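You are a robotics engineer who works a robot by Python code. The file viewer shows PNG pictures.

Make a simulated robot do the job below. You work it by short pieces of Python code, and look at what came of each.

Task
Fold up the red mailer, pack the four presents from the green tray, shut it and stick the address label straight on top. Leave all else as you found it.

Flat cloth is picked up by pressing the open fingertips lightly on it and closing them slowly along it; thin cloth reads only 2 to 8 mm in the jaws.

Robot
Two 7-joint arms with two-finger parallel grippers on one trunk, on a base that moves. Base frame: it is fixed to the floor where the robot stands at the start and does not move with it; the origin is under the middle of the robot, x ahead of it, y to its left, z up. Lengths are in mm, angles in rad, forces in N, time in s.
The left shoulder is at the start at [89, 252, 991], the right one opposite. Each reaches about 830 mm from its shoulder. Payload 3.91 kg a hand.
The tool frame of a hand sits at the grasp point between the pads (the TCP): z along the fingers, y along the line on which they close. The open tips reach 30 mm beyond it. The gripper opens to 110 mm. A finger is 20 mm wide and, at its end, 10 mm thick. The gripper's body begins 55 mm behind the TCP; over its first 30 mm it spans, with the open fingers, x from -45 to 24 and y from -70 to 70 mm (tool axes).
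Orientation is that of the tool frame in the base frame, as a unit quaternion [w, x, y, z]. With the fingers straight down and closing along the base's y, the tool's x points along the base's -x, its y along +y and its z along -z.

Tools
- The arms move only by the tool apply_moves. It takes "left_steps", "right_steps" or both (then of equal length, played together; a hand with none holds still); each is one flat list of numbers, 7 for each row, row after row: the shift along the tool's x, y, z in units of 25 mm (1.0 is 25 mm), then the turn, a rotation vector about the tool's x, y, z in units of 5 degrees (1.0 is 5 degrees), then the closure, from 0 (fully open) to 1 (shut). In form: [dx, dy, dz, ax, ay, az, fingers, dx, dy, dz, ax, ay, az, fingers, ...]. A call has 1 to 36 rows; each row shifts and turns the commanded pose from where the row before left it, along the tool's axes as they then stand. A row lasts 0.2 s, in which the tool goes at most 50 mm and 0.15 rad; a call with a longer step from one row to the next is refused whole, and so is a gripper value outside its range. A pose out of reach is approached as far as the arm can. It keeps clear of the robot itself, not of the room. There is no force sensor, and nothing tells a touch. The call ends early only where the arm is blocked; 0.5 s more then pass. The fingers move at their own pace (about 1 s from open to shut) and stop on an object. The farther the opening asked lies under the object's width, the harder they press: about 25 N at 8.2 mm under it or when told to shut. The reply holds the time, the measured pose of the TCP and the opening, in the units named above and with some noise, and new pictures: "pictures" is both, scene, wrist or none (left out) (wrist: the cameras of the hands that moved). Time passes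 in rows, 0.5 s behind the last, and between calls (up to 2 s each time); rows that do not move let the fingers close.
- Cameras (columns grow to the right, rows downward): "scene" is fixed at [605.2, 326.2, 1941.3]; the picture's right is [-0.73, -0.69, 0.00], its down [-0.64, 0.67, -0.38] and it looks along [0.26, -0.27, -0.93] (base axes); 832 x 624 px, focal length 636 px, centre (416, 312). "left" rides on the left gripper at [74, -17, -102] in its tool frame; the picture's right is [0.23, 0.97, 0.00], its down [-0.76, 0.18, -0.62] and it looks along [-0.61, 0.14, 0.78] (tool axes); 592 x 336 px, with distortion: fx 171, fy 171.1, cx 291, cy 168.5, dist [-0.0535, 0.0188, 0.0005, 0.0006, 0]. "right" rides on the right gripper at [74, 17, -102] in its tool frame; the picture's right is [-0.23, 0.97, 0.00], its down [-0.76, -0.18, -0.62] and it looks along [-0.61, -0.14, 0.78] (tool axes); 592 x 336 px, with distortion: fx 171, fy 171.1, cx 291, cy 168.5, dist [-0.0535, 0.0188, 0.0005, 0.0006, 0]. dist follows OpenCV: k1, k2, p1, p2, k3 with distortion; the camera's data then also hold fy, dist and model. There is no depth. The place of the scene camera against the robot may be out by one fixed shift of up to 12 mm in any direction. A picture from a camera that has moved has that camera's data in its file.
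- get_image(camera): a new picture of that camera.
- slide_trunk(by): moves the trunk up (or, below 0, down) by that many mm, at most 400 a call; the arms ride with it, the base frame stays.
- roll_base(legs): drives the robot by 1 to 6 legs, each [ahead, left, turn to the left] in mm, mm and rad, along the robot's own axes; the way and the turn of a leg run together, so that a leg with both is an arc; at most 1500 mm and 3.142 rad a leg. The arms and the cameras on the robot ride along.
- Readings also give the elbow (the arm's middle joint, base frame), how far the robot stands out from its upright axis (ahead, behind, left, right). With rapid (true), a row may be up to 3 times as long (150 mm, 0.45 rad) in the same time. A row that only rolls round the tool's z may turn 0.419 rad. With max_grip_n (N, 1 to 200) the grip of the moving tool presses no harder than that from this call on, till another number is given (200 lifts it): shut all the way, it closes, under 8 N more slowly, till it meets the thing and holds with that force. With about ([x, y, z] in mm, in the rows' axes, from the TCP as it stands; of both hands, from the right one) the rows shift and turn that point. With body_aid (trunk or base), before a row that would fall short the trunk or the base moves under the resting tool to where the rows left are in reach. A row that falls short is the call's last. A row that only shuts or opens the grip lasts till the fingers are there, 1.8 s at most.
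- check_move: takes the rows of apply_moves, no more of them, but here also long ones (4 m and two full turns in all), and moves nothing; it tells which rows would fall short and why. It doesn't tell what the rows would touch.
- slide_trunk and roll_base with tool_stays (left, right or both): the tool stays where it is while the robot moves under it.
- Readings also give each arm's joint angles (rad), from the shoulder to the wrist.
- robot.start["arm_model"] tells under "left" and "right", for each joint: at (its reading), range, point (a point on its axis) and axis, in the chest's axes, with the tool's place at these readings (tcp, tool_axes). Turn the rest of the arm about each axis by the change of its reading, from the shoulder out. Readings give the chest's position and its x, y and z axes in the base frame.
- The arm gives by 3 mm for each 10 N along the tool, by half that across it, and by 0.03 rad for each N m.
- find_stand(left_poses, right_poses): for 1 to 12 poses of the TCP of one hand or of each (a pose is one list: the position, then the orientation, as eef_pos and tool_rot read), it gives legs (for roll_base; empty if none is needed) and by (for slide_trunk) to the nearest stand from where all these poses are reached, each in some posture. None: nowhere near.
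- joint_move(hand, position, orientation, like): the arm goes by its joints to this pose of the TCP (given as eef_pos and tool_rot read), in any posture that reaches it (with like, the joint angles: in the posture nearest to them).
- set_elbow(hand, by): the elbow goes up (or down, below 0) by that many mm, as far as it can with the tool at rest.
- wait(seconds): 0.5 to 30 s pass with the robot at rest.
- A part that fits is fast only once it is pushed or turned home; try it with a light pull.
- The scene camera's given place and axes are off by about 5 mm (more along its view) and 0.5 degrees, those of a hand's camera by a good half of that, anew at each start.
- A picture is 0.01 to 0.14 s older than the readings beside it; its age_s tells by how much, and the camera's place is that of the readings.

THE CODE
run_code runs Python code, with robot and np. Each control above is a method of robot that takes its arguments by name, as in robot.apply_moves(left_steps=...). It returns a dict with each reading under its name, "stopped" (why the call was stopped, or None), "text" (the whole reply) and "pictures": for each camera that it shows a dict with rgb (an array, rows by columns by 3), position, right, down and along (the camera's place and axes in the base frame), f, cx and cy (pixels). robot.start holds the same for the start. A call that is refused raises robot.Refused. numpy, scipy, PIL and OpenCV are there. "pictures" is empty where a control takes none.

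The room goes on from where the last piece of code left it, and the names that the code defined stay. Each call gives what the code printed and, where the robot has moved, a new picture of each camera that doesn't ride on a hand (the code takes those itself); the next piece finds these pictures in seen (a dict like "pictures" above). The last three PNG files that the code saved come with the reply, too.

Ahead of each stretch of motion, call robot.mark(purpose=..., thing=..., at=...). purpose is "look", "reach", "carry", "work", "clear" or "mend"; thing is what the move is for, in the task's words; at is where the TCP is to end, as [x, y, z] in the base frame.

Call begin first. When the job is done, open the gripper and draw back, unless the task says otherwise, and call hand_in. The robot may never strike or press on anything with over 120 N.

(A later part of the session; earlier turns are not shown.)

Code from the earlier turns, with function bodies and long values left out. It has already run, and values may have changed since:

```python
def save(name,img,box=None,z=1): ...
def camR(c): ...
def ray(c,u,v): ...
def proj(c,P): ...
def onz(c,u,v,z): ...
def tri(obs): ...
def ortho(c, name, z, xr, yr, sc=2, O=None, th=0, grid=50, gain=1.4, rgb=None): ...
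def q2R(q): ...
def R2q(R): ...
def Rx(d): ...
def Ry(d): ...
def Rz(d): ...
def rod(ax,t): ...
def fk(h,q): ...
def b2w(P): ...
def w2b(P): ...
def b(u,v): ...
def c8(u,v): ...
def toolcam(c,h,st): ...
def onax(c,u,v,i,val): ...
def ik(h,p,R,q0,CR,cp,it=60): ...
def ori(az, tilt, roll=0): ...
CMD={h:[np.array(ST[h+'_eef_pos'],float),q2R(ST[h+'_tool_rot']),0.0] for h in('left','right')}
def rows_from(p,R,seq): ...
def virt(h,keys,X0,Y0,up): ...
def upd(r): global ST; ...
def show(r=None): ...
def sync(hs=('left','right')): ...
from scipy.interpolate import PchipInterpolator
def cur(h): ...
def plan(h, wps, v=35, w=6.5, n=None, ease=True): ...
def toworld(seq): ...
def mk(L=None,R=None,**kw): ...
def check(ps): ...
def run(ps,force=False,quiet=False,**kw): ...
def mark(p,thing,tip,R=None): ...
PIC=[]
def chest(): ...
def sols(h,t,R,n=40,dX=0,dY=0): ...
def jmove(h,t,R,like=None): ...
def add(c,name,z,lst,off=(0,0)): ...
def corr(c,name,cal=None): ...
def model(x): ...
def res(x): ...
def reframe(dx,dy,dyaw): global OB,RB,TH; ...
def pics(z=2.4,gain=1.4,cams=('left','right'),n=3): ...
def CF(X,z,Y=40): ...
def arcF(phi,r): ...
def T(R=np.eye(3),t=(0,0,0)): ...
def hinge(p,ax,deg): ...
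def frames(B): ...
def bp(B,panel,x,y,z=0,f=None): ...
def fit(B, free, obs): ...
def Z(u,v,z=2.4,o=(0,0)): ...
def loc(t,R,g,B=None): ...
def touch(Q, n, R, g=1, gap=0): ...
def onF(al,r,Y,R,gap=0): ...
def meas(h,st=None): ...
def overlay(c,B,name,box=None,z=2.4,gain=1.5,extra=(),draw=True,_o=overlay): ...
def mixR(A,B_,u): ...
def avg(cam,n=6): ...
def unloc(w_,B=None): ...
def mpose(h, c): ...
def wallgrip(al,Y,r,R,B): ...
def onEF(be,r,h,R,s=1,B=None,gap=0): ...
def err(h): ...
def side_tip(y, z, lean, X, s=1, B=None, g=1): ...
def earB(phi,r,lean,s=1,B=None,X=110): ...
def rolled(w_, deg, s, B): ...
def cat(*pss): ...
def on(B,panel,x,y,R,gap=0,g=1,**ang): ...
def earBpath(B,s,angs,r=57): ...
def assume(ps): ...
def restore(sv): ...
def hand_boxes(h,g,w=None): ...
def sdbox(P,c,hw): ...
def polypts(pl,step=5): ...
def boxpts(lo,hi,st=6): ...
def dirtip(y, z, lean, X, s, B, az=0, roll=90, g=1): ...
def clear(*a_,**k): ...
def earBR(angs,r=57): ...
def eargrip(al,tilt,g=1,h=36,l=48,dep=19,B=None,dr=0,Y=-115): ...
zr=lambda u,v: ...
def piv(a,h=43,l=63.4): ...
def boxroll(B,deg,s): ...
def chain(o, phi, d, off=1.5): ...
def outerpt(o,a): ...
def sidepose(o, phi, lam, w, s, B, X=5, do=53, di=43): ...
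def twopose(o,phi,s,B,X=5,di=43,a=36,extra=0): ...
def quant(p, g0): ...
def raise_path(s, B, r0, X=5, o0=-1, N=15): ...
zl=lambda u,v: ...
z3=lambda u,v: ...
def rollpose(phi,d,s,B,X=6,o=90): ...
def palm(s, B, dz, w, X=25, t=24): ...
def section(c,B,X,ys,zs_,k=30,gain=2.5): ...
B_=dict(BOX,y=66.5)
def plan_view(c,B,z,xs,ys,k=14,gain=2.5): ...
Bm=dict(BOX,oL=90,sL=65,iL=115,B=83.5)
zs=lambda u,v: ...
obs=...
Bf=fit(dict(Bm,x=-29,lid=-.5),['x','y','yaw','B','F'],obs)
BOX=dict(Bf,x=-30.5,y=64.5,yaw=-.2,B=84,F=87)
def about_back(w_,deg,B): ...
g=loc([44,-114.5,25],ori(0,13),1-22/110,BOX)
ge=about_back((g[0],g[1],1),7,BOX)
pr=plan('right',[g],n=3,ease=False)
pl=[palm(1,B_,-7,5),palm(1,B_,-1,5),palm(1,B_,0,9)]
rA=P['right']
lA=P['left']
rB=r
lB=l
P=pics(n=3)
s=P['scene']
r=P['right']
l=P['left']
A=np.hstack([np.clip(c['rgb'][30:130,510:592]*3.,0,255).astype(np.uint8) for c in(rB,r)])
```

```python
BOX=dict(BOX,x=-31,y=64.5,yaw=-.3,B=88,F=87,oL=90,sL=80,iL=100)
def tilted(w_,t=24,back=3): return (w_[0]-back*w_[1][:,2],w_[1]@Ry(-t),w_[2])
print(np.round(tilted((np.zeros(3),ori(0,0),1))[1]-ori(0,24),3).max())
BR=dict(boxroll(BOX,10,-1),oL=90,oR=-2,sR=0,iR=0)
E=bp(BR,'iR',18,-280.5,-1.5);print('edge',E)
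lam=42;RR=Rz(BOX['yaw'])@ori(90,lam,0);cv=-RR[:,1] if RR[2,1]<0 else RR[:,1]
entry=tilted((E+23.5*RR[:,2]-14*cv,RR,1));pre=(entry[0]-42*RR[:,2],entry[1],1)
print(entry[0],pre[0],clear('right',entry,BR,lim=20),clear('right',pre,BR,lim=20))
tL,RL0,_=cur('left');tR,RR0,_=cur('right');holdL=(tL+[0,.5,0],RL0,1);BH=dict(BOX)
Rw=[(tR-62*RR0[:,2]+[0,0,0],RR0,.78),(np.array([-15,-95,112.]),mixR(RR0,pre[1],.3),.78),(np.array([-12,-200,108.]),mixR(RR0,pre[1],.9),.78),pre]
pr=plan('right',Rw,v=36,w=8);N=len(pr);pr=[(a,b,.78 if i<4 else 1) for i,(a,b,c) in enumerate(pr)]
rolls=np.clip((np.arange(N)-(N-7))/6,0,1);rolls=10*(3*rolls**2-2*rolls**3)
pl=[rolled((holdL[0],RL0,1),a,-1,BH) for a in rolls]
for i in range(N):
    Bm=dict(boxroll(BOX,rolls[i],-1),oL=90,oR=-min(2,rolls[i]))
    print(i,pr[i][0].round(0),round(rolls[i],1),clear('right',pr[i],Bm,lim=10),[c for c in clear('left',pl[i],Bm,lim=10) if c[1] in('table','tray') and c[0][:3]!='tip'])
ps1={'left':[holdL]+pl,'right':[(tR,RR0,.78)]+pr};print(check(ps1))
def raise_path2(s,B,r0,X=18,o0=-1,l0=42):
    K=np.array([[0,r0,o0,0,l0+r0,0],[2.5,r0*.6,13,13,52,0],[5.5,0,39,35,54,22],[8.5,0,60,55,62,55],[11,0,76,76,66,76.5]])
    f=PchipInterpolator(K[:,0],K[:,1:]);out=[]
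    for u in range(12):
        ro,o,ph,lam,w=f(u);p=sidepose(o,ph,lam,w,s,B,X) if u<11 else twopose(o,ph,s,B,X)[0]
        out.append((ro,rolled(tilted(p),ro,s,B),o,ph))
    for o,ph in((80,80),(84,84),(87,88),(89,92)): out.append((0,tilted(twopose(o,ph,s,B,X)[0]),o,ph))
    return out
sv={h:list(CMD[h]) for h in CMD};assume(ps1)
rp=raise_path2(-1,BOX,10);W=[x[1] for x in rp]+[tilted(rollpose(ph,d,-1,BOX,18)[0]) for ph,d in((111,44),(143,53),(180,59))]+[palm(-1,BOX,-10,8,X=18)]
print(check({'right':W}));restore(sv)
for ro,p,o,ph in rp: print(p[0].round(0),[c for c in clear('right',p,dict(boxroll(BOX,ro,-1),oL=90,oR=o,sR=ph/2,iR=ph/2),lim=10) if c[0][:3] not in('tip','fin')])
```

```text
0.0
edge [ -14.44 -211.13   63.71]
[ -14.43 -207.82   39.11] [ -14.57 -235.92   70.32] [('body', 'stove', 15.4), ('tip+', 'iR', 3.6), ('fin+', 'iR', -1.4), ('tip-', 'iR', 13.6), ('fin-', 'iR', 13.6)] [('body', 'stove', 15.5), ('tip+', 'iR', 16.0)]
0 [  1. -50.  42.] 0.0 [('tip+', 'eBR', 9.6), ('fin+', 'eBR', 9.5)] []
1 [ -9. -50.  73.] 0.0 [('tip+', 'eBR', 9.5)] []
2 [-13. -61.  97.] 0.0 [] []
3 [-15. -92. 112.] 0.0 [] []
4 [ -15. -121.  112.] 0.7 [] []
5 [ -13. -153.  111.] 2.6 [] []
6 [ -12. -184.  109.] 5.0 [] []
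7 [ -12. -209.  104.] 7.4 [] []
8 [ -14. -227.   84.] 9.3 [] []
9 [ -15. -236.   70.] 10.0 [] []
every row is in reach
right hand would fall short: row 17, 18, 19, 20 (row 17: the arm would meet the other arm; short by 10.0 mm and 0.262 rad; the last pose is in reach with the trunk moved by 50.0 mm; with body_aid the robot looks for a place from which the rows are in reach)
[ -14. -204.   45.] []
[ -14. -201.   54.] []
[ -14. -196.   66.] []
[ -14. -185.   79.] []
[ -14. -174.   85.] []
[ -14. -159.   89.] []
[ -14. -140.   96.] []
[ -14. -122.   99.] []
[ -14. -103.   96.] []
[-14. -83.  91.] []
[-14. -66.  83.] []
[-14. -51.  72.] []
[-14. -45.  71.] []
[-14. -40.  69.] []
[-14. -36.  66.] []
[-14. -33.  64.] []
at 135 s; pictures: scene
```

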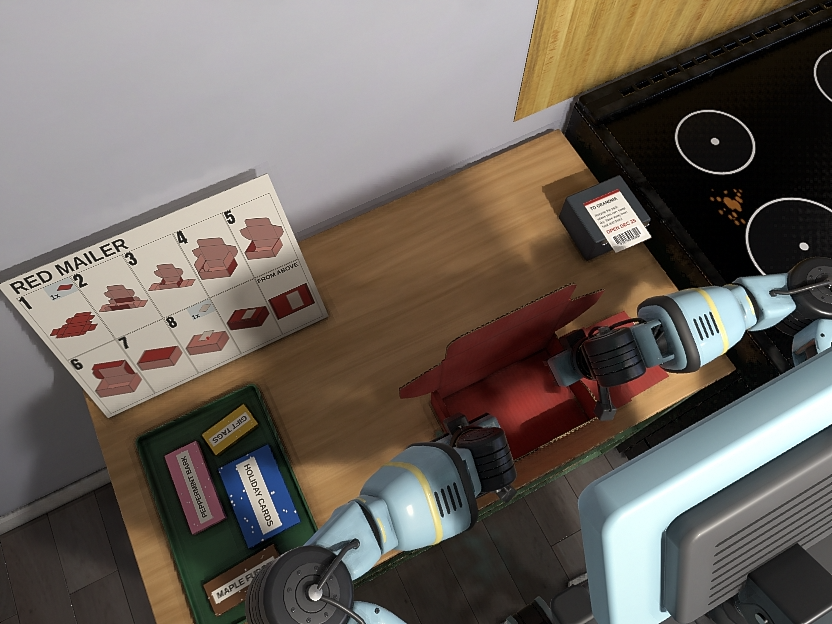

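```python
W_L=[rolled(holdL,x[0],-1,BH) for x in rp]+[holdL]*4
print(check(cat(ps1,{'left':W_L,'right':W})))
mark('reach','right side wall of the red mailer',pre[0],pre[1])
run(ps1)
P=pics();s=P['scene'];r=P['right'];l=P['left']
overlay(r,BR,'a.png',gain=1.4);overlay(l,BR,'b.png',gain=1.6)
overlay(s,BR,'c.png',box=(380,230,730,500),z=3.5,gain=1.4)
```

```text
every row is in reach
left tip [-12.9 184.8  17.4] err [1.  0.5 1.3] rot [ 0.1 -0.1 -0. ] open 9.1 q [2.499, 0.71, -2.133, 2.243, -1.977, 0.979, -1.45] elb [-173.  493.  334.]
right tip [ -12.1 -235.8   71.6] err [2.6 0.1 1.4] rot [-0.4  0.1  0.4] open 0.3 q [1.747, 1.478, -1.278, 2.15, 1.831, -0.773, 0.698] elb [-360. -536.  233.]
t 138.0 stopped None
at 138 s; pictures: scene, a.png, b.png, c.png
```

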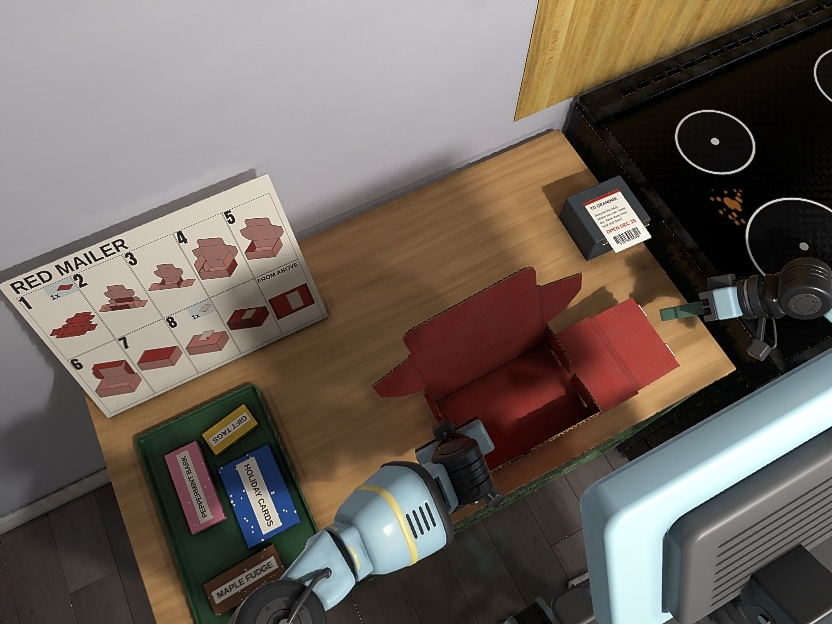

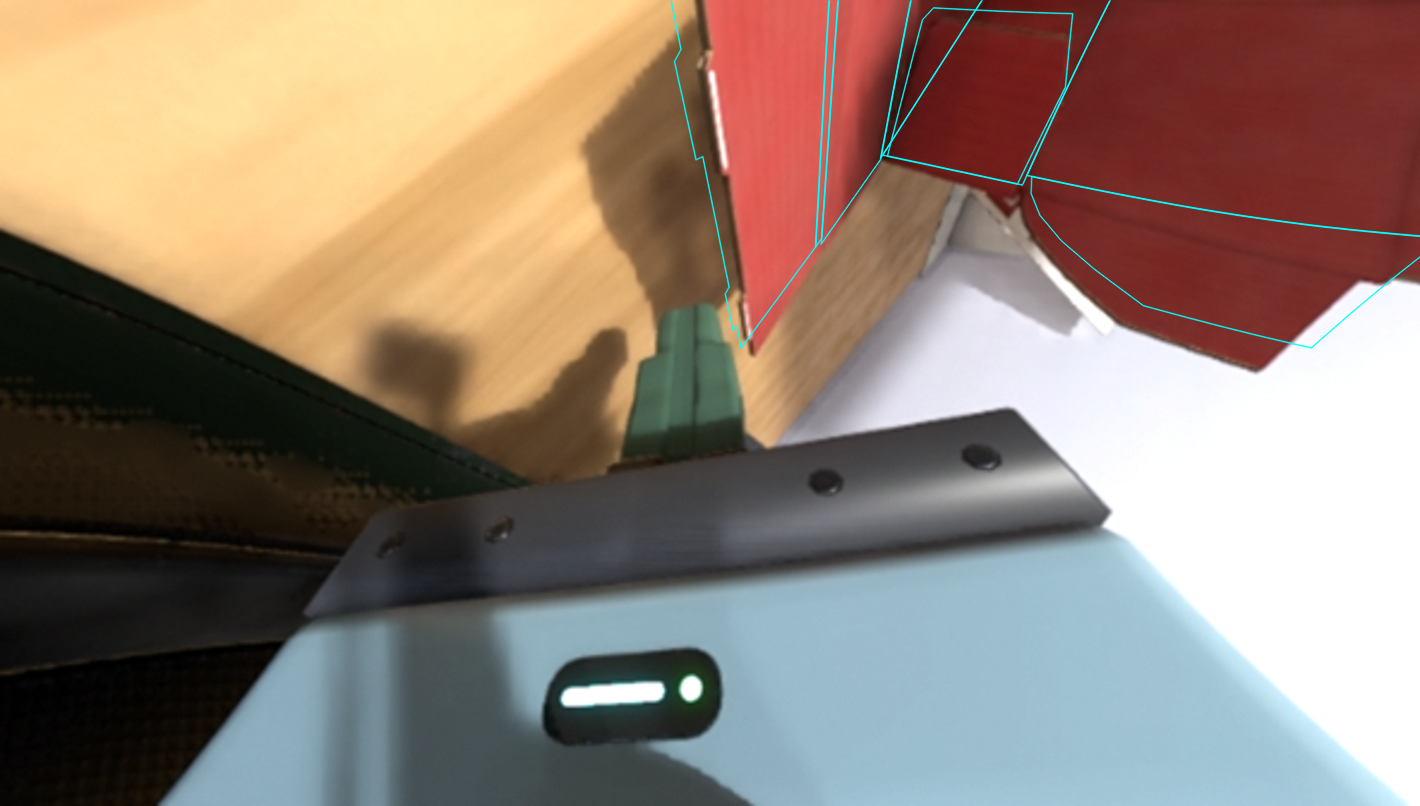

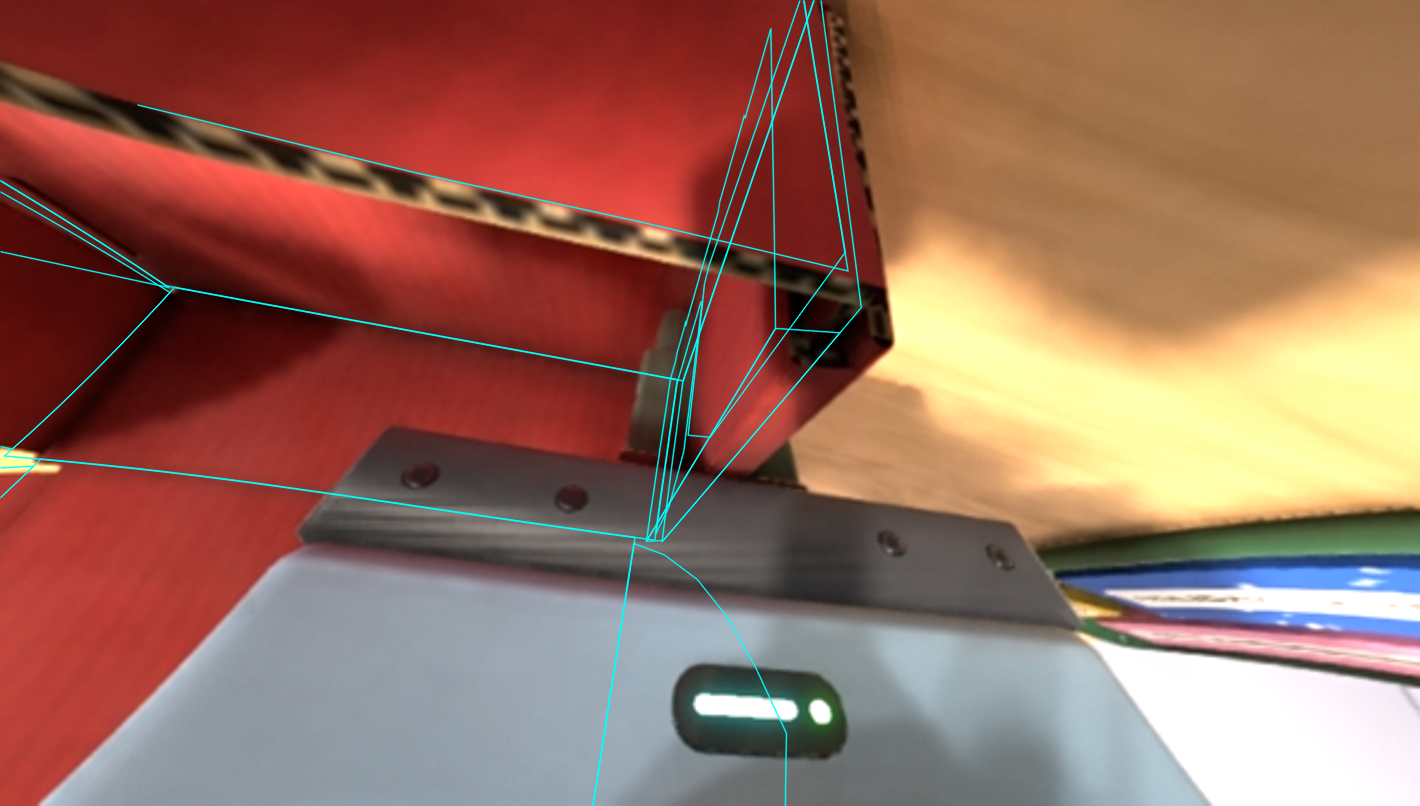

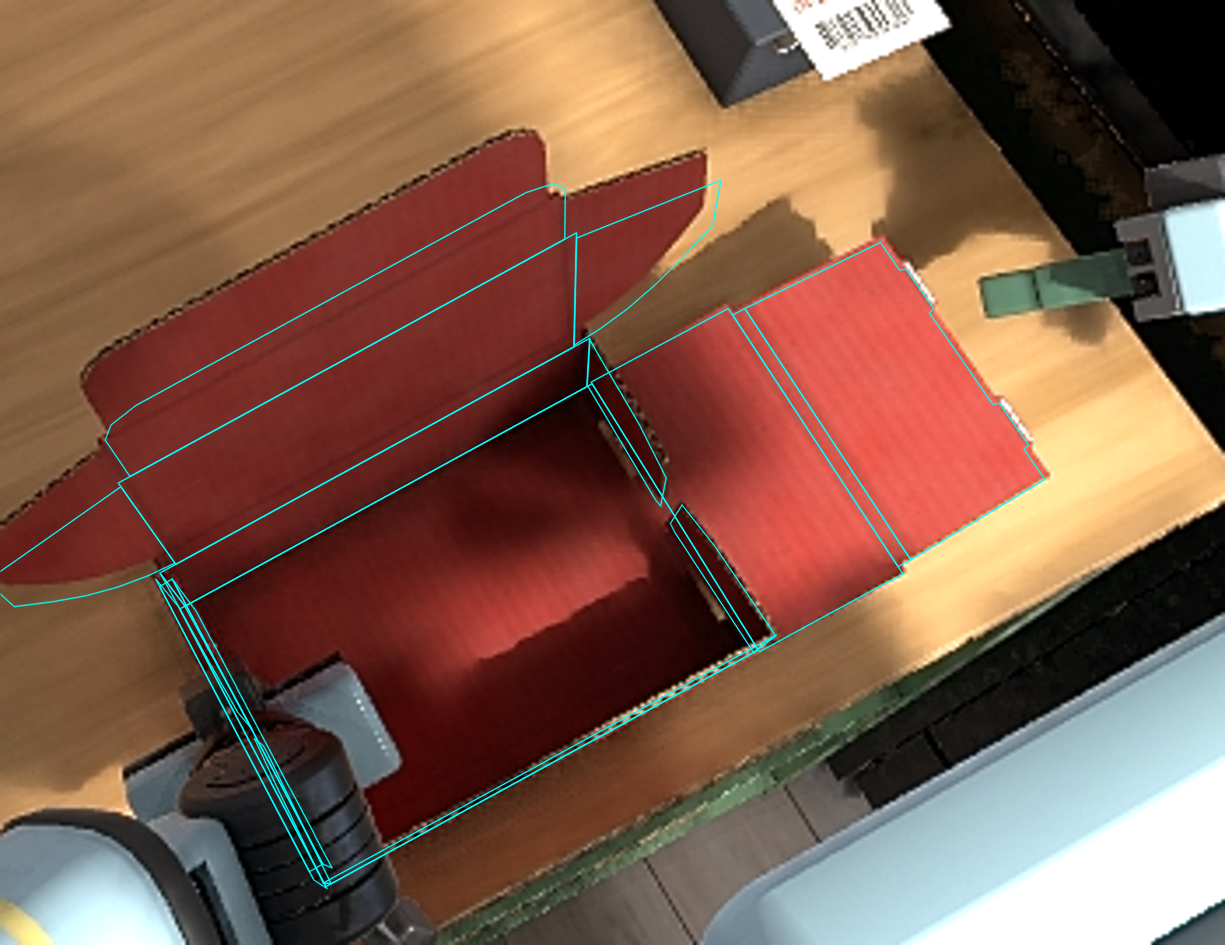

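```python
P=pics(n=4);s=P['scene'];r=P['right'];l=P['left']
zs=lambda u,v:Z(u,v,3.5,(380,230))
obs=[(s,'iR',(70,-280.5),zs(886,236)),(s,'iR',(-70,-280.5),zs(1051,476)),(s,'oR',(77,-197),zs(726,304)),(s,'oR',(-77,-197),zs(905,574)),(s,'wR',(272,-176),zs(706,151)),(s,'lid',(303,106.5),zs(98,441)),(s,'lid',(303,-106.5),zs(562,193)),(s,'B',(154.5,115),zs(153,561)),(s,'B',(154.5,-115),zs(586,329)),(s,'F',(-154.4,-115),zs(776,634)),
(r,'iR',(70,-280.5),zr(754,355)),(r,'floor',(77,-118),zr(882,161)),(r,'wR',(272,-176),zr(1258,372)),(r,'iR',(-52,-283.5),zr(699,62)),(r,'B',(154.5,-115),zr(1008,212))]
Bf=fit(dict(BR,B=82),['x','y','yaw','roll','oR','iR','B','F','lid'],obs)
print(bp(Bf,'iR',18,-280.5,-1.5))
save('a.png',np.hstack([np.clip(c['rgb'][105:175,315:385]*4.,0,255).astype(np.uint8) for c in(PIC[-3]['left'],l)]),z=9)
overlay(r,Bf,'b.png',gain=1.4)
```

```text
{'x': -30.0, 'y': 65.4, 'yaw': -0.6, 'roll': -9.8, 'oR': 1.1, 'iR': 0.0, 'B': 82.6, 'F': 87.1, 'lid': 1.1} res [0.4 0.3 1.6 0.5 0.4 1.4 1.2 1.9 1.7 0.3 0.4 1.5 0.7 0.3 5.8]
[ -15.01 -210.97   71.13]
at 138 s; pictures: a.png, b.png
```

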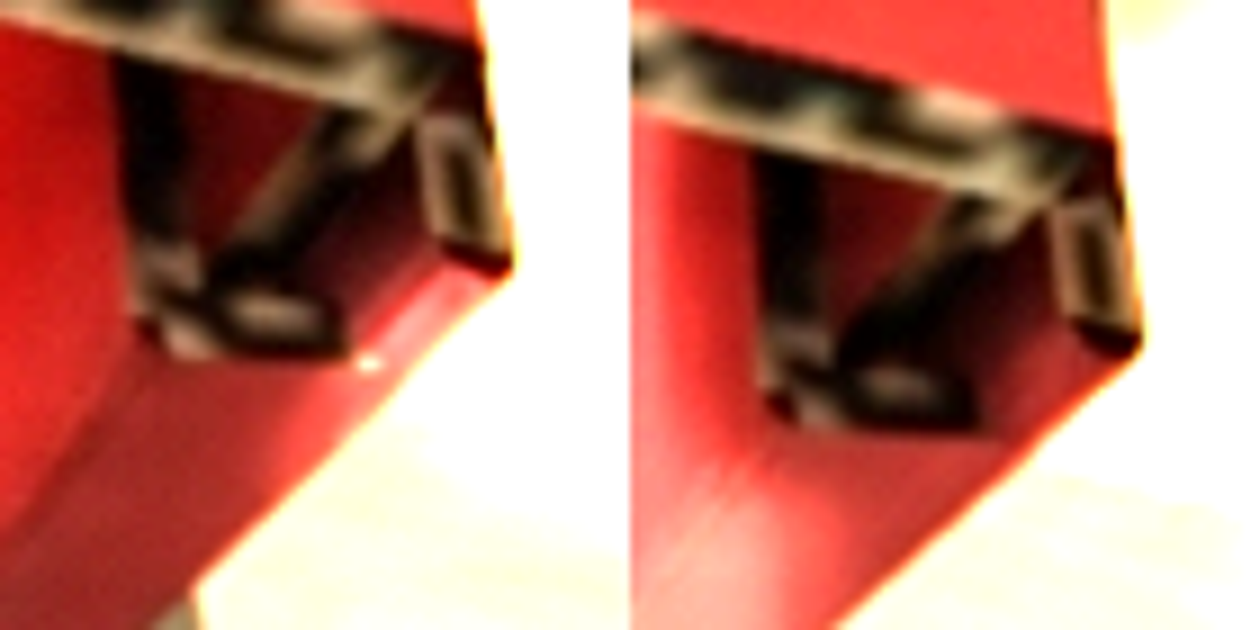

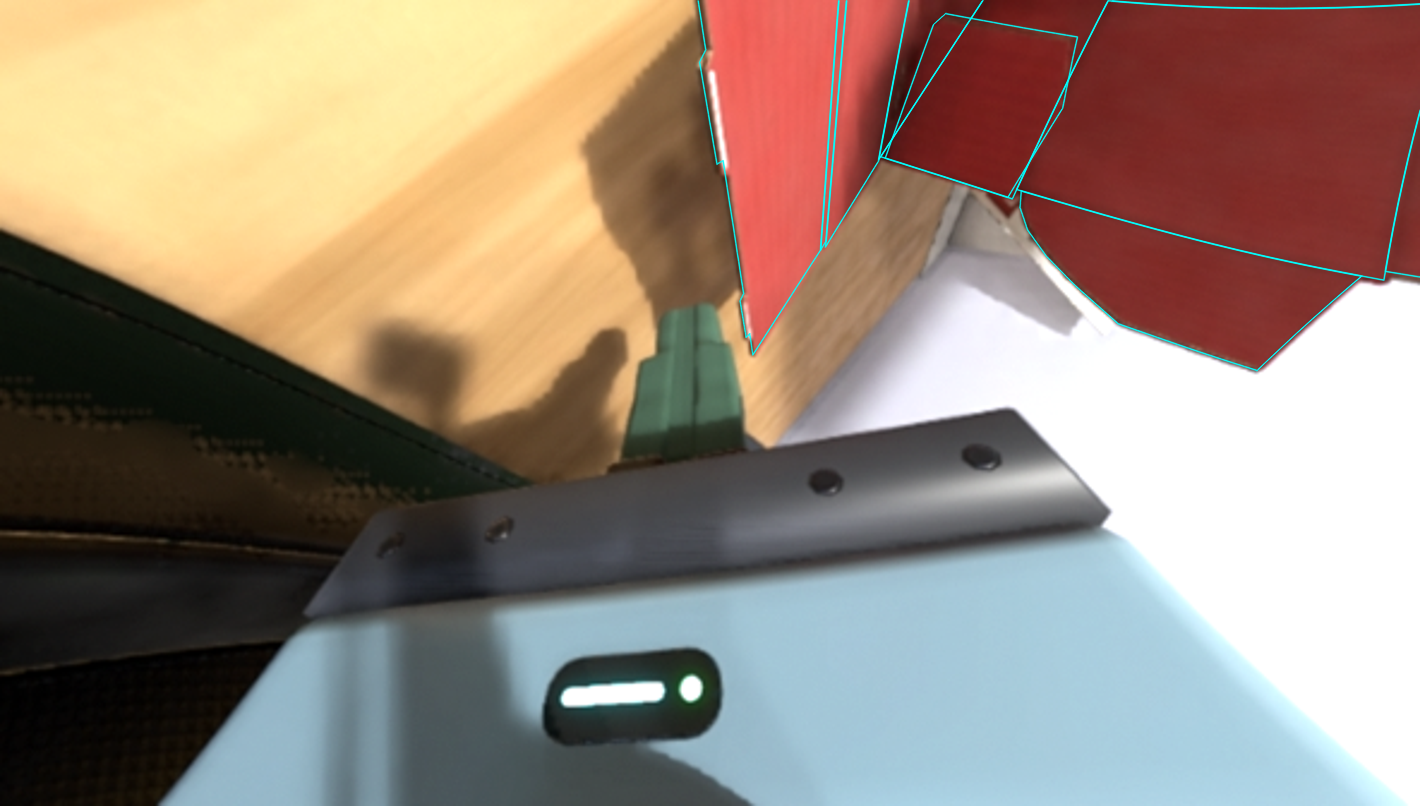

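```python
BOX=dict(BOX,x=-30.0,y=64.2,yaw=-.5,B=83.3,F=87)
rp=raise_path2(-1,BOX,10,X=13,o0=1)
first=rp[0][1];ent=(first[0]+[0,-2,-5],first[1],1)
pr=plan('right',[(ent[0]-24*Rz(BOX['yaw'])@ori(90,42)[:,2]+[0,0,-3],first[1],1),ent],n=3)+[x[1] for x in rp[1:]];ros=[10]*3+[x[0] for x in rp[1:]]
pr=quant(pr,1);pl=[rolled(holdL,a,-1,BH) for a in ros]
for p in pr[:4]: print(p[0].round(0),clear('right',p,Bf,lim=8))
mark('work','fold up the right side wall of the red mailer',pr[-1][0],pr[-1][1])
run({'left':pl,'right':pr})
P=pics();s=P['scene'];r=P['right'];l=P['left']
Bm=dict(BOX,oR=91,sR=80,iR=3)
overlay(r,Bm,'a.png',gain=1.6);overlay(l,Bm,'b.png',gain=1.6)
overlay(s,Bm,'c.png',box=(380,230,730,500),z=3.5,gain=1.4)
```

```text
[ -19. -227.   64.] [('tip+', 'iR', 6.2)]
[ -19. -212.   51.] [('tip+', 'iR', 3.6), ('fin+', 'iR', 4.5)]
[ -19. -206.   45.] [('tip+', 'iR', 3.1), ('fin+', 'iR', -1.9)]
[ -19. -201.   57.] [('tip+', 'iR', -5.5), ('fin+', 'iR', 1.5), ('tip-', 'iR', 2.2), ('fin-', 'iR', 3.3)]
left tip [-12.8 181.8  16.8] err [0.9 0.5 0.5] rot [-0.2 -0.3  0.1] open 9.1 q [2.543, 0.571, -2.145, 2.211, -1.92, 1.11, -1.433] elb [-155.  455.  354.]
right tip [-16.4 -33.8  65. ] err [ 1.4 -0.2  0.8] rot [ 0.3 -0.2  0.1] open 68.9 q [1.836, 0.97, -1.403, 2.299, 1.091, -0.812, 1.628] elb [-213. -464.  189.]
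t 141.9 stopped None
at 142 s; pictures: scene, a.png, b.png, c.png
```

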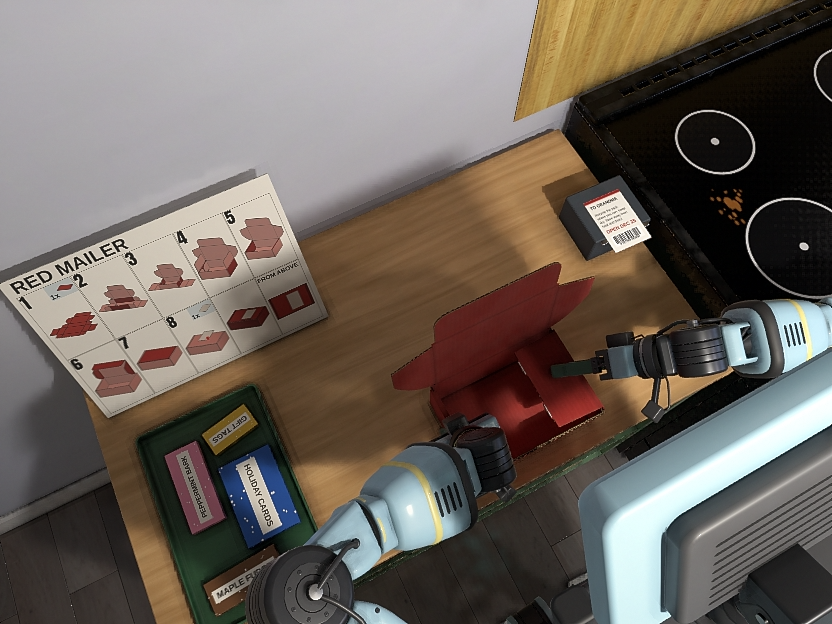

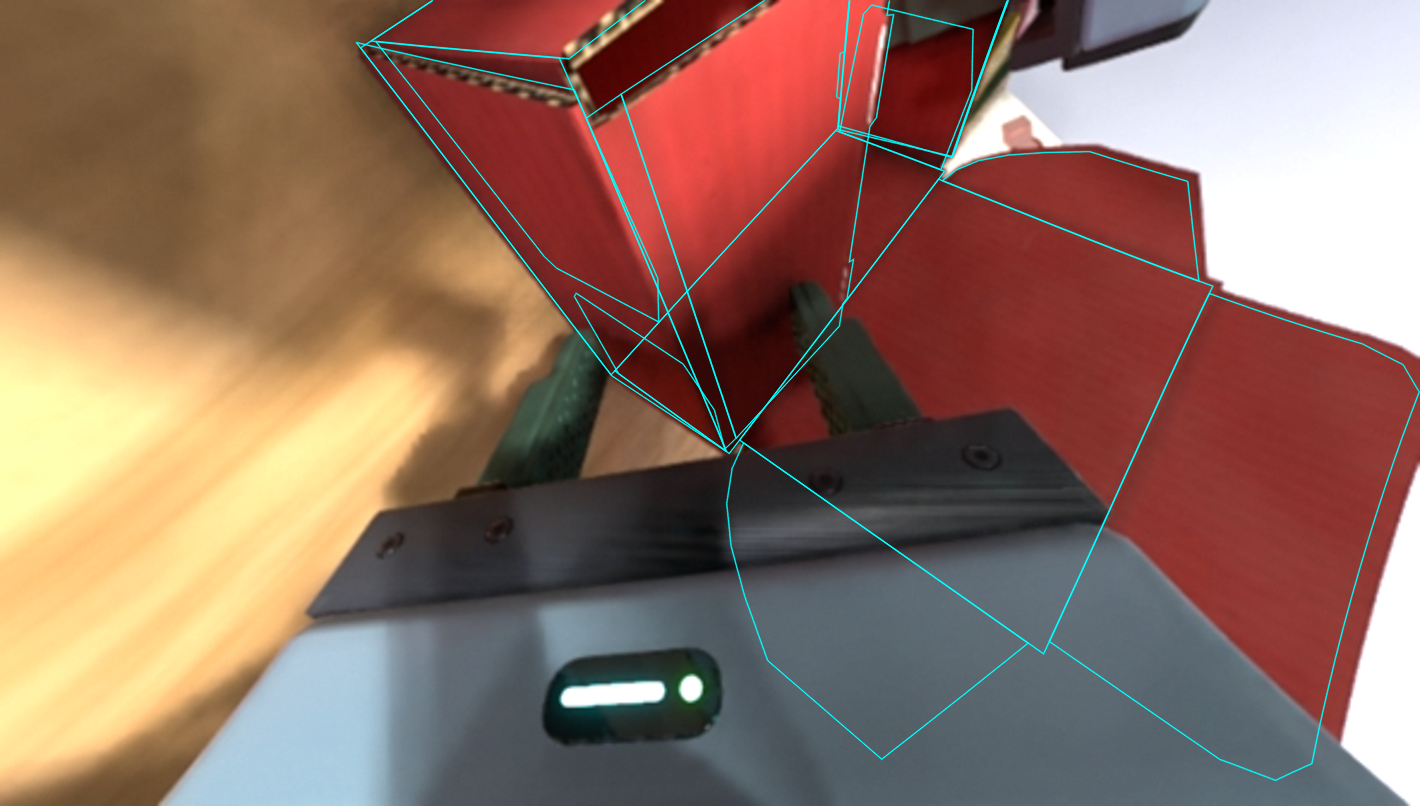

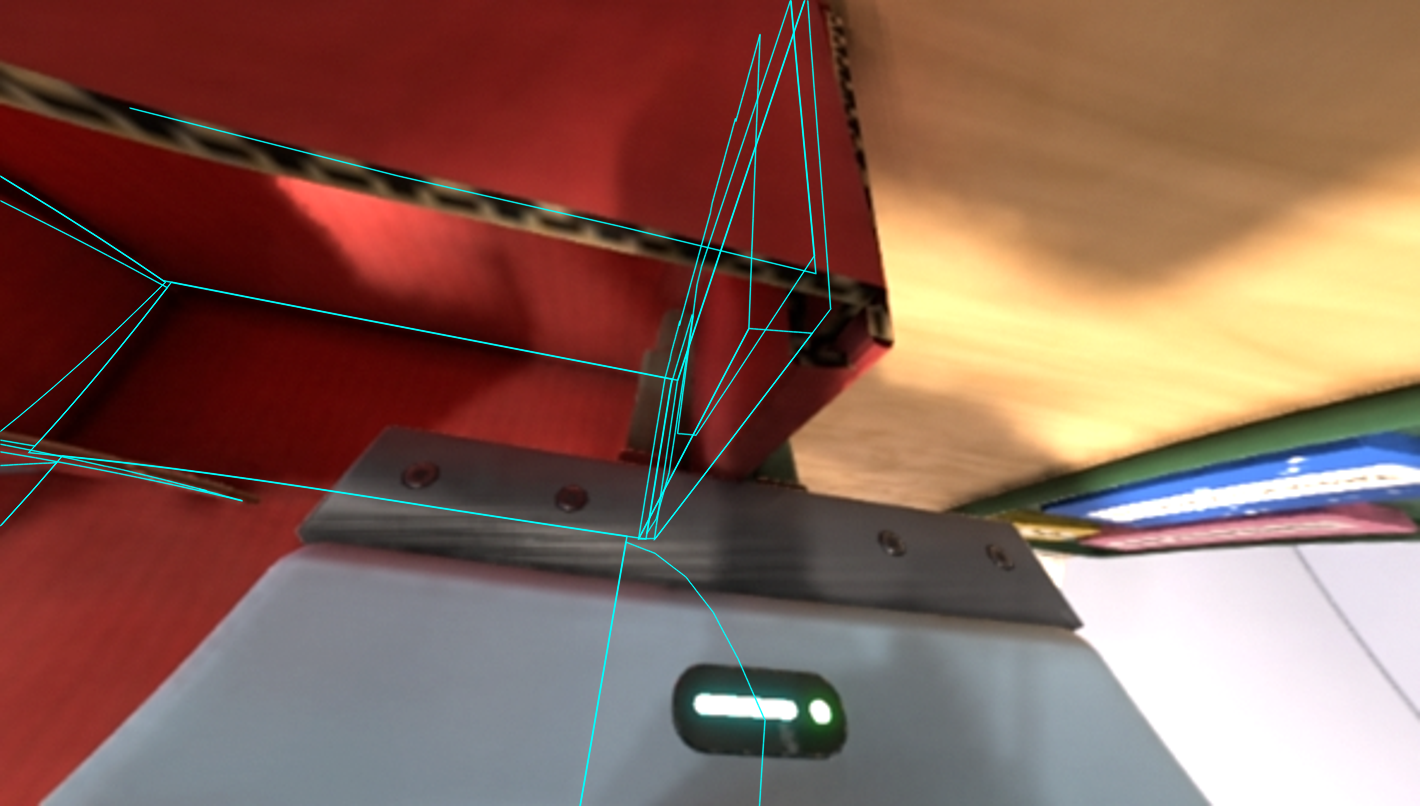

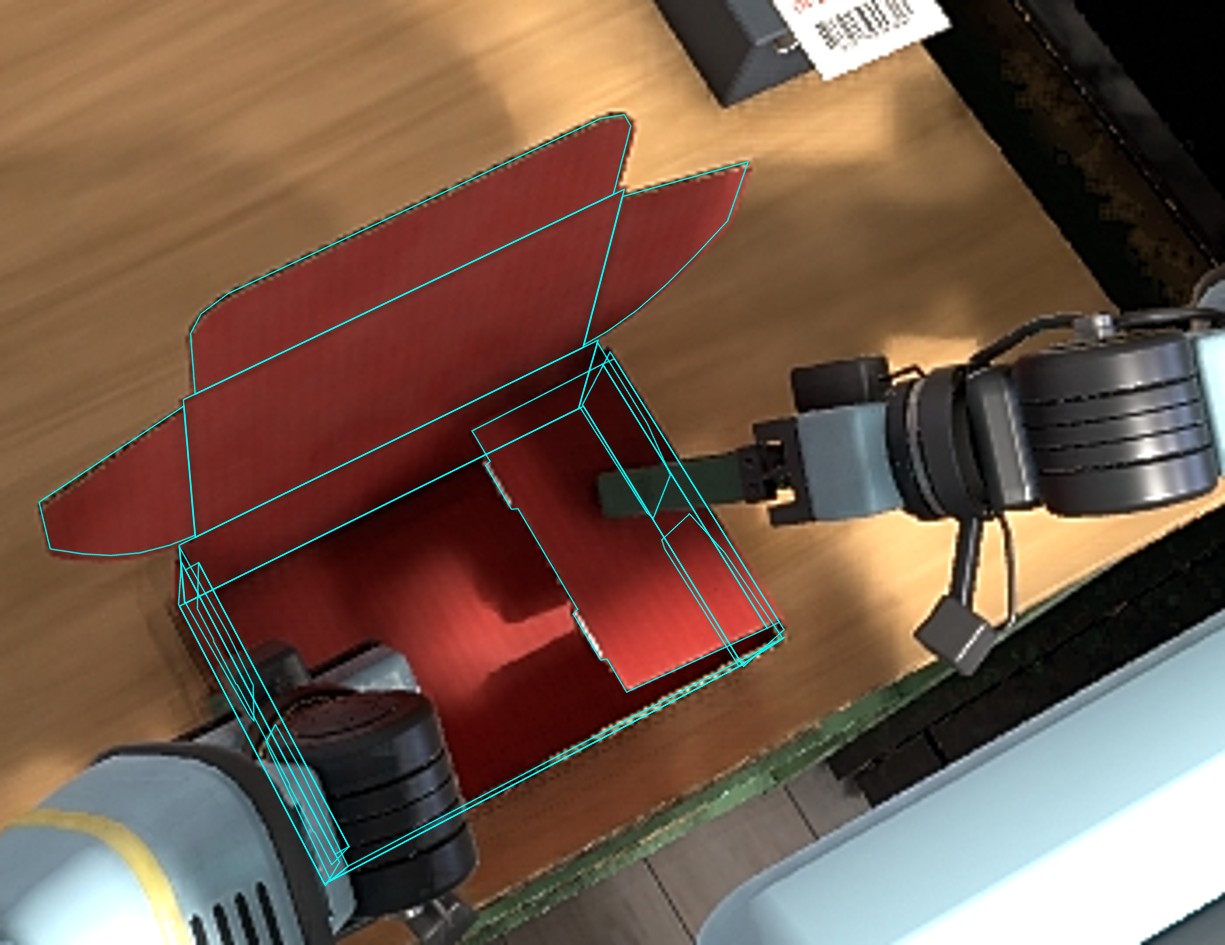

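```python
rows=[tilted(rollpose(phi,d,-1,BOX,X=13)[0]) for phi,d in((90,40),(100,42),(111,44),(122,47),(133,50),(143,53),(152,56),(160,58),(167,59),(174,59.5))]
rows=quant(rows,cur('right')[2])+[palm(-1,BOX,8,9,X=13),palm(-1,BOX,6,9,X=13),palm(-1,BOX,0,9,X=13),palm(-1,BOX,-6,9,X=13),palm(-1,BOX,-11,9,X=13)]
mark('work','roll the right inner wall into its slots and press its top',rows[-1][0],rows[-1][1])
run({'right':rows})
P=pics(n=3);s=P['scene'];r=P['right'];l=P['left']
Bm=dict(BOX,oR=90,sR=80,iR=100)
save('a.png',section(r,BOX,-73,(-98,-132),(64,94),k=24),z=1)
overlay(l,Bm,'b.png',box=(0,50,100,150),z=8,gain=4,draw=False)
overlay(r,Bm,'c.png',gain=1.8,draw=False)
```

```text
left tip [-14.  180.6  16.9] err [-0.3 -0.6  0.6] rot [-0.3 -0.3  0.2] open 9.1 q [2.538, 0.564, -2.145, 2.208, -1.922, 1.11, -1.428] elb [-155.  455.  354.]
right tip [-16.4 -46.7  15.3] err [ 1.2  3.3 11.9] rot [ 0.8 -0.9  0.2] open 13.8 q [2.075, 0.557, -1.641, 2.173, 1.073, -1.534, 1.653] elb [-119. -358.  235.]
t 145.4 stopped None
at 145 s; pictures: scene, a.png, b.png, c.png
```

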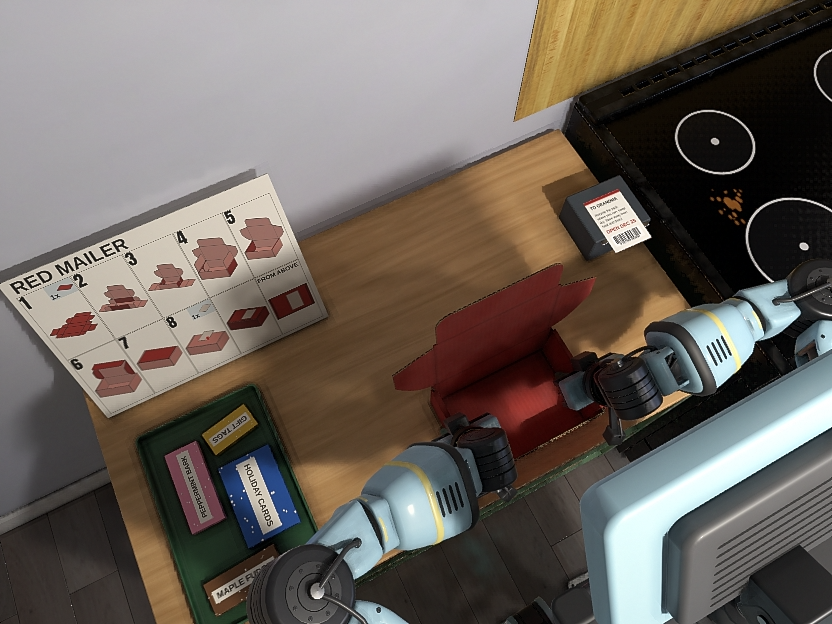

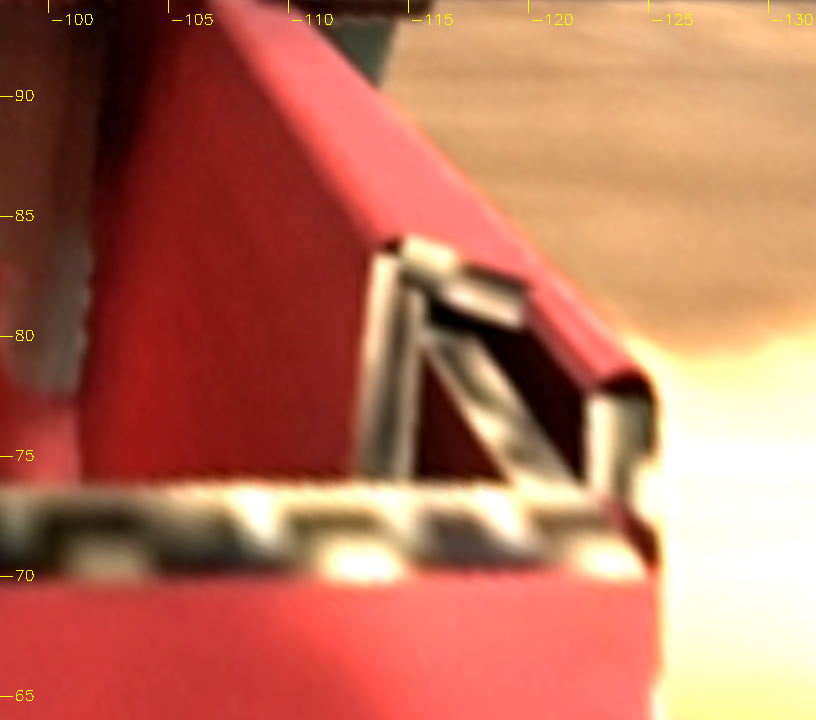

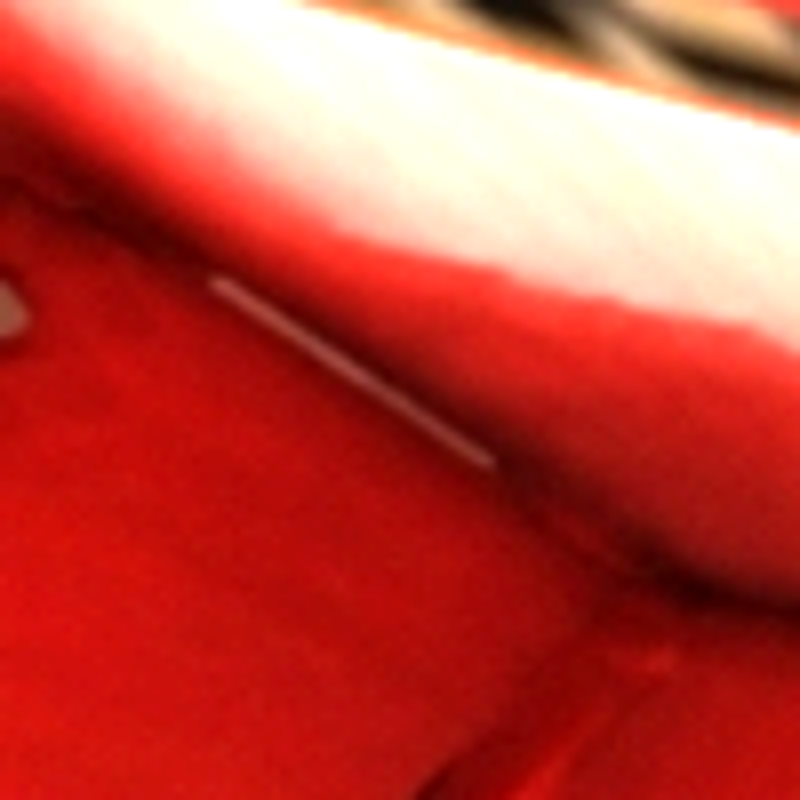

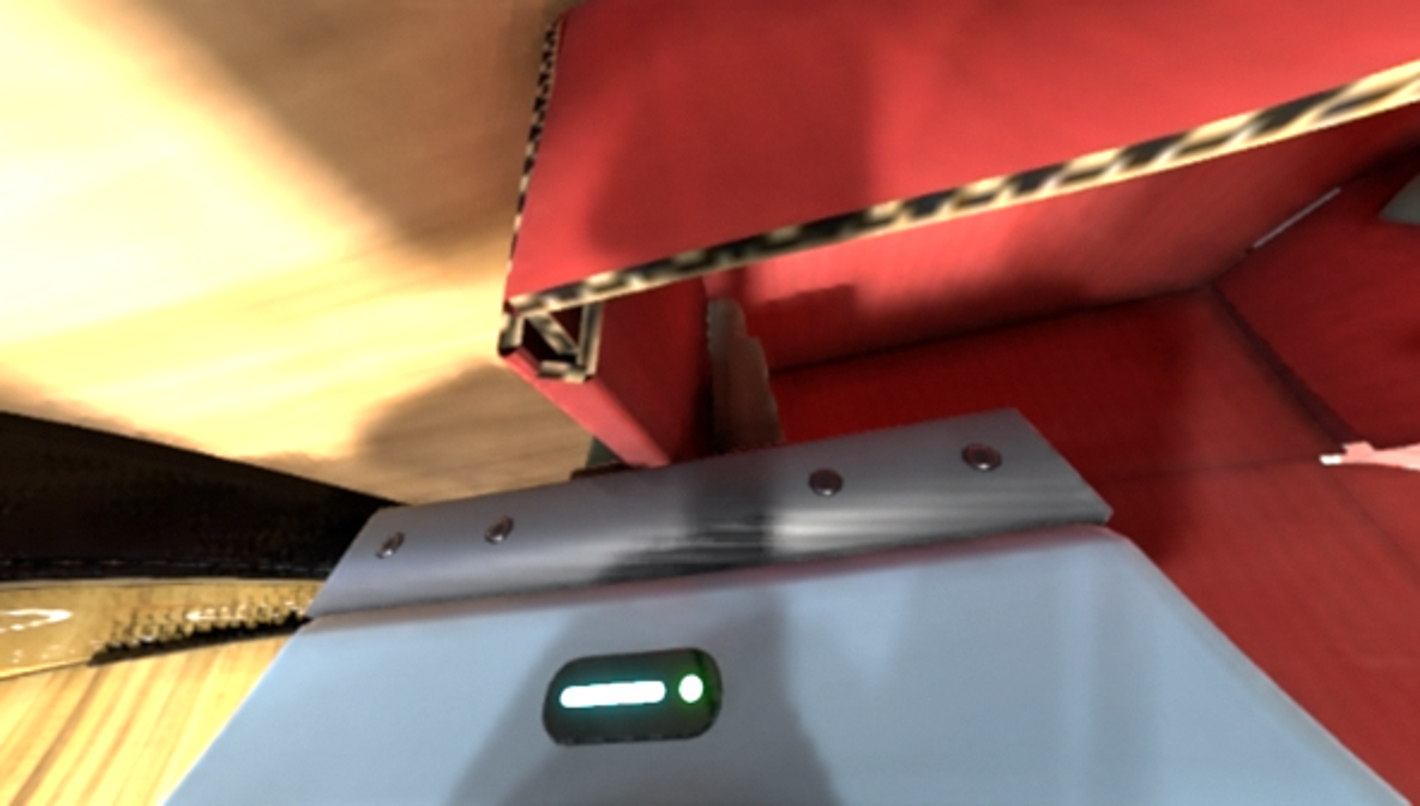

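```python
B_=dict(BOX,y=64.8)
pz=lambda dz,w:palm(-1,B_,dz,w,X=13)
mark('work','press the right inner wall out and its top down',pz(-11,9)[0],pz(-11,9)[1])
run({'right':[pz(-3,9),pz(3.5,9),pz(3.5,2),pz(3.5,2)]})
P=pics(n=3);lA=P['left'];rA=P['right']
run({'right':[pz(3.5,9),pz(-2,9),pz(-7,9),pz(-11,9)]})
P=pics(n=3);s=P['scene'];r=P['right'];l=P['left']
save('a.png',np.hstack([section(c,BOX,-73,(-106,-130),(68,92),k=24) for c in(rA,r)]),z=1)
save('b.png',np.hstack([np.clip(c['rgb'][60:140,0:90]*4.5,0,255).astype(np.uint8) for c in(lA,l)]),z=7)
```

```text
left tip [-13.3 180.8  18.8] err [ 0.6 -0.3  2.6] rot [-0.7 -0.   0.2] open 8.9 q [2.539, 0.571, -2.143, 2.208, -1.915, 1.103, -1.435] elb [-152.  457.  355.]
right tip [-16.8 -49.1  17.2] err [ 1.4  0.8 -0.4] rot [-0.4  0.4  0.5] open 9.1 q [2.082, 0.553, -1.632, 2.161, 1.11, -1.55, 1.632] elb [-121. -356.  239.]
t 146.4 stopped None
left tip [-14.2 180.8  16. ] err [-0.4 -0.6 -0.3] rot [-0.2 -0.3  0.2] open 8.9 q [2.538, 0.565, -2.147, 2.206, -1.92, 1.11, -1.429] elb [-157.  455.  353.]
right tip [-17.8 -48.9  13.1] err [ 0.4  0.9 10. ] rot [-0.1  0.4  0.3] open 9.8 q [2.066, 0.553, -1.634, 2.157, 1.093, -1.543, 1.632] elb [-122. -356.  231.]
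t 147.5 stopped None
at 148 s; pictures: scene, a.png, b.png
```

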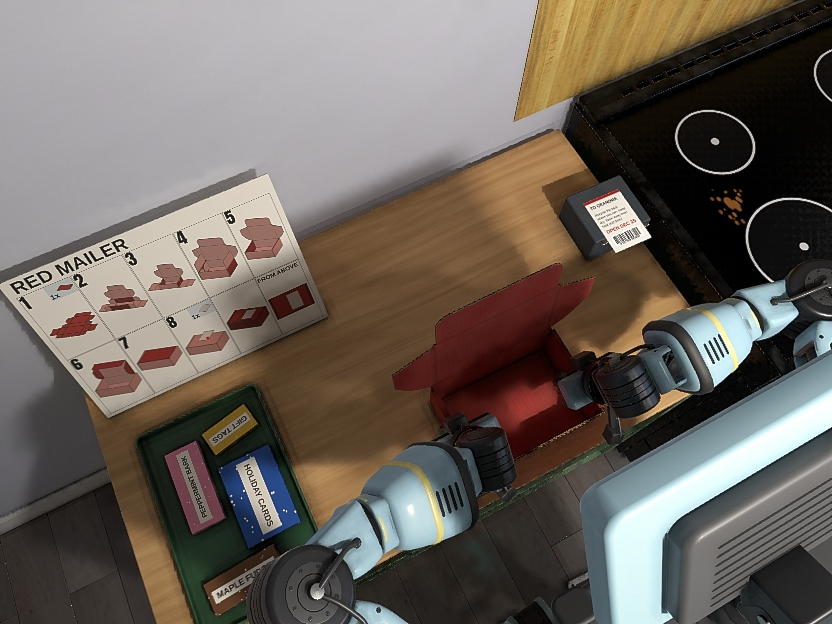

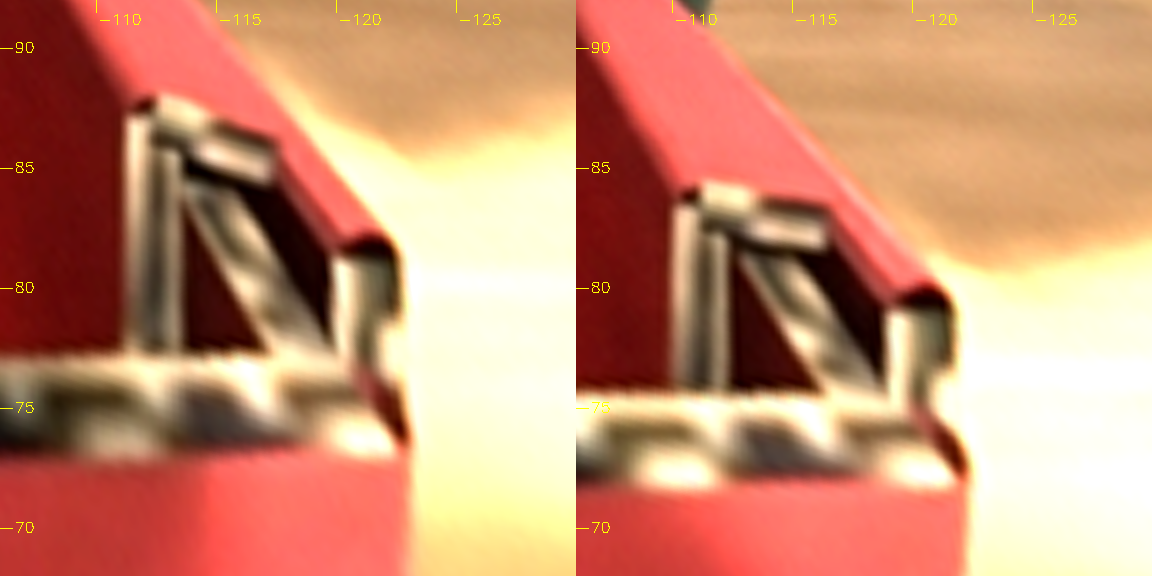

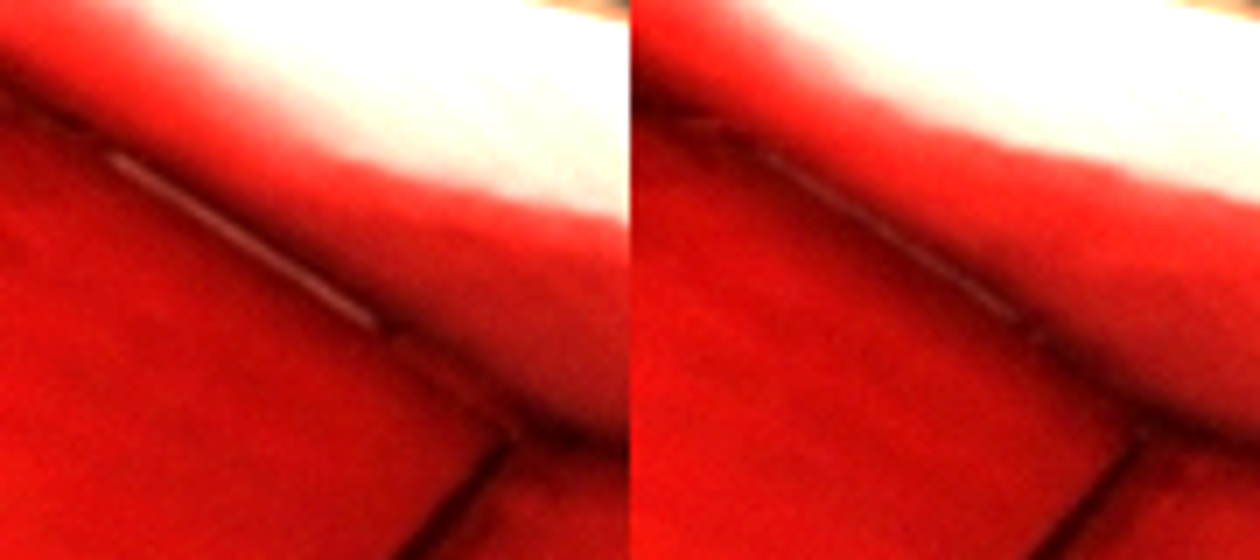

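```python
rB=r;lB=l
mark('work','check that the right wall tabs hold',pz(3,28)[0],pz(3,28)[1])
run({'right':[pz(-4,9),pz(3,9),pz(3,28)]})
P=pics(n=3);s=P['scene'];r=P['right'];l=P['left']
save('a.png',np.hstack([section(c,BOX,-73,(-106,-130),(68,92),k=24) for c in(rB,r)]),z=1)
save('b.png',np.hstack([np.clip(c['rgb'][60:140,0:90]*4.5,0,255).astype(np.uint8) for c in(lB,l)]),z=7)
overlay(s,Bm,'c.png',box=(120,370,350,624),z=4.5,gain=1.3,draw=False)
```

```text
left tip [-14.  181.2  15.8] err [-0.1 -0.  -0.4] rot [-0.2  0.2  0.1] open 8.9 q [2.539, 0.569, -2.145, 2.206, -1.913, 1.108, -1.438] elb [-152.  457.  353.]
right tip [-16.9 -49.9  17.9] err [ 1.2 -0.1  0.7] rot [-0.   0.2 -0.1] open 27.6 q [2.073, 0.557, -1.623, 2.162, 1.1, -1.553, 1.639] elb [-120. -356.  232.]
t 148.4 stopped None
at 148 s; pictures: scene, a.png, b.png, c.png
```

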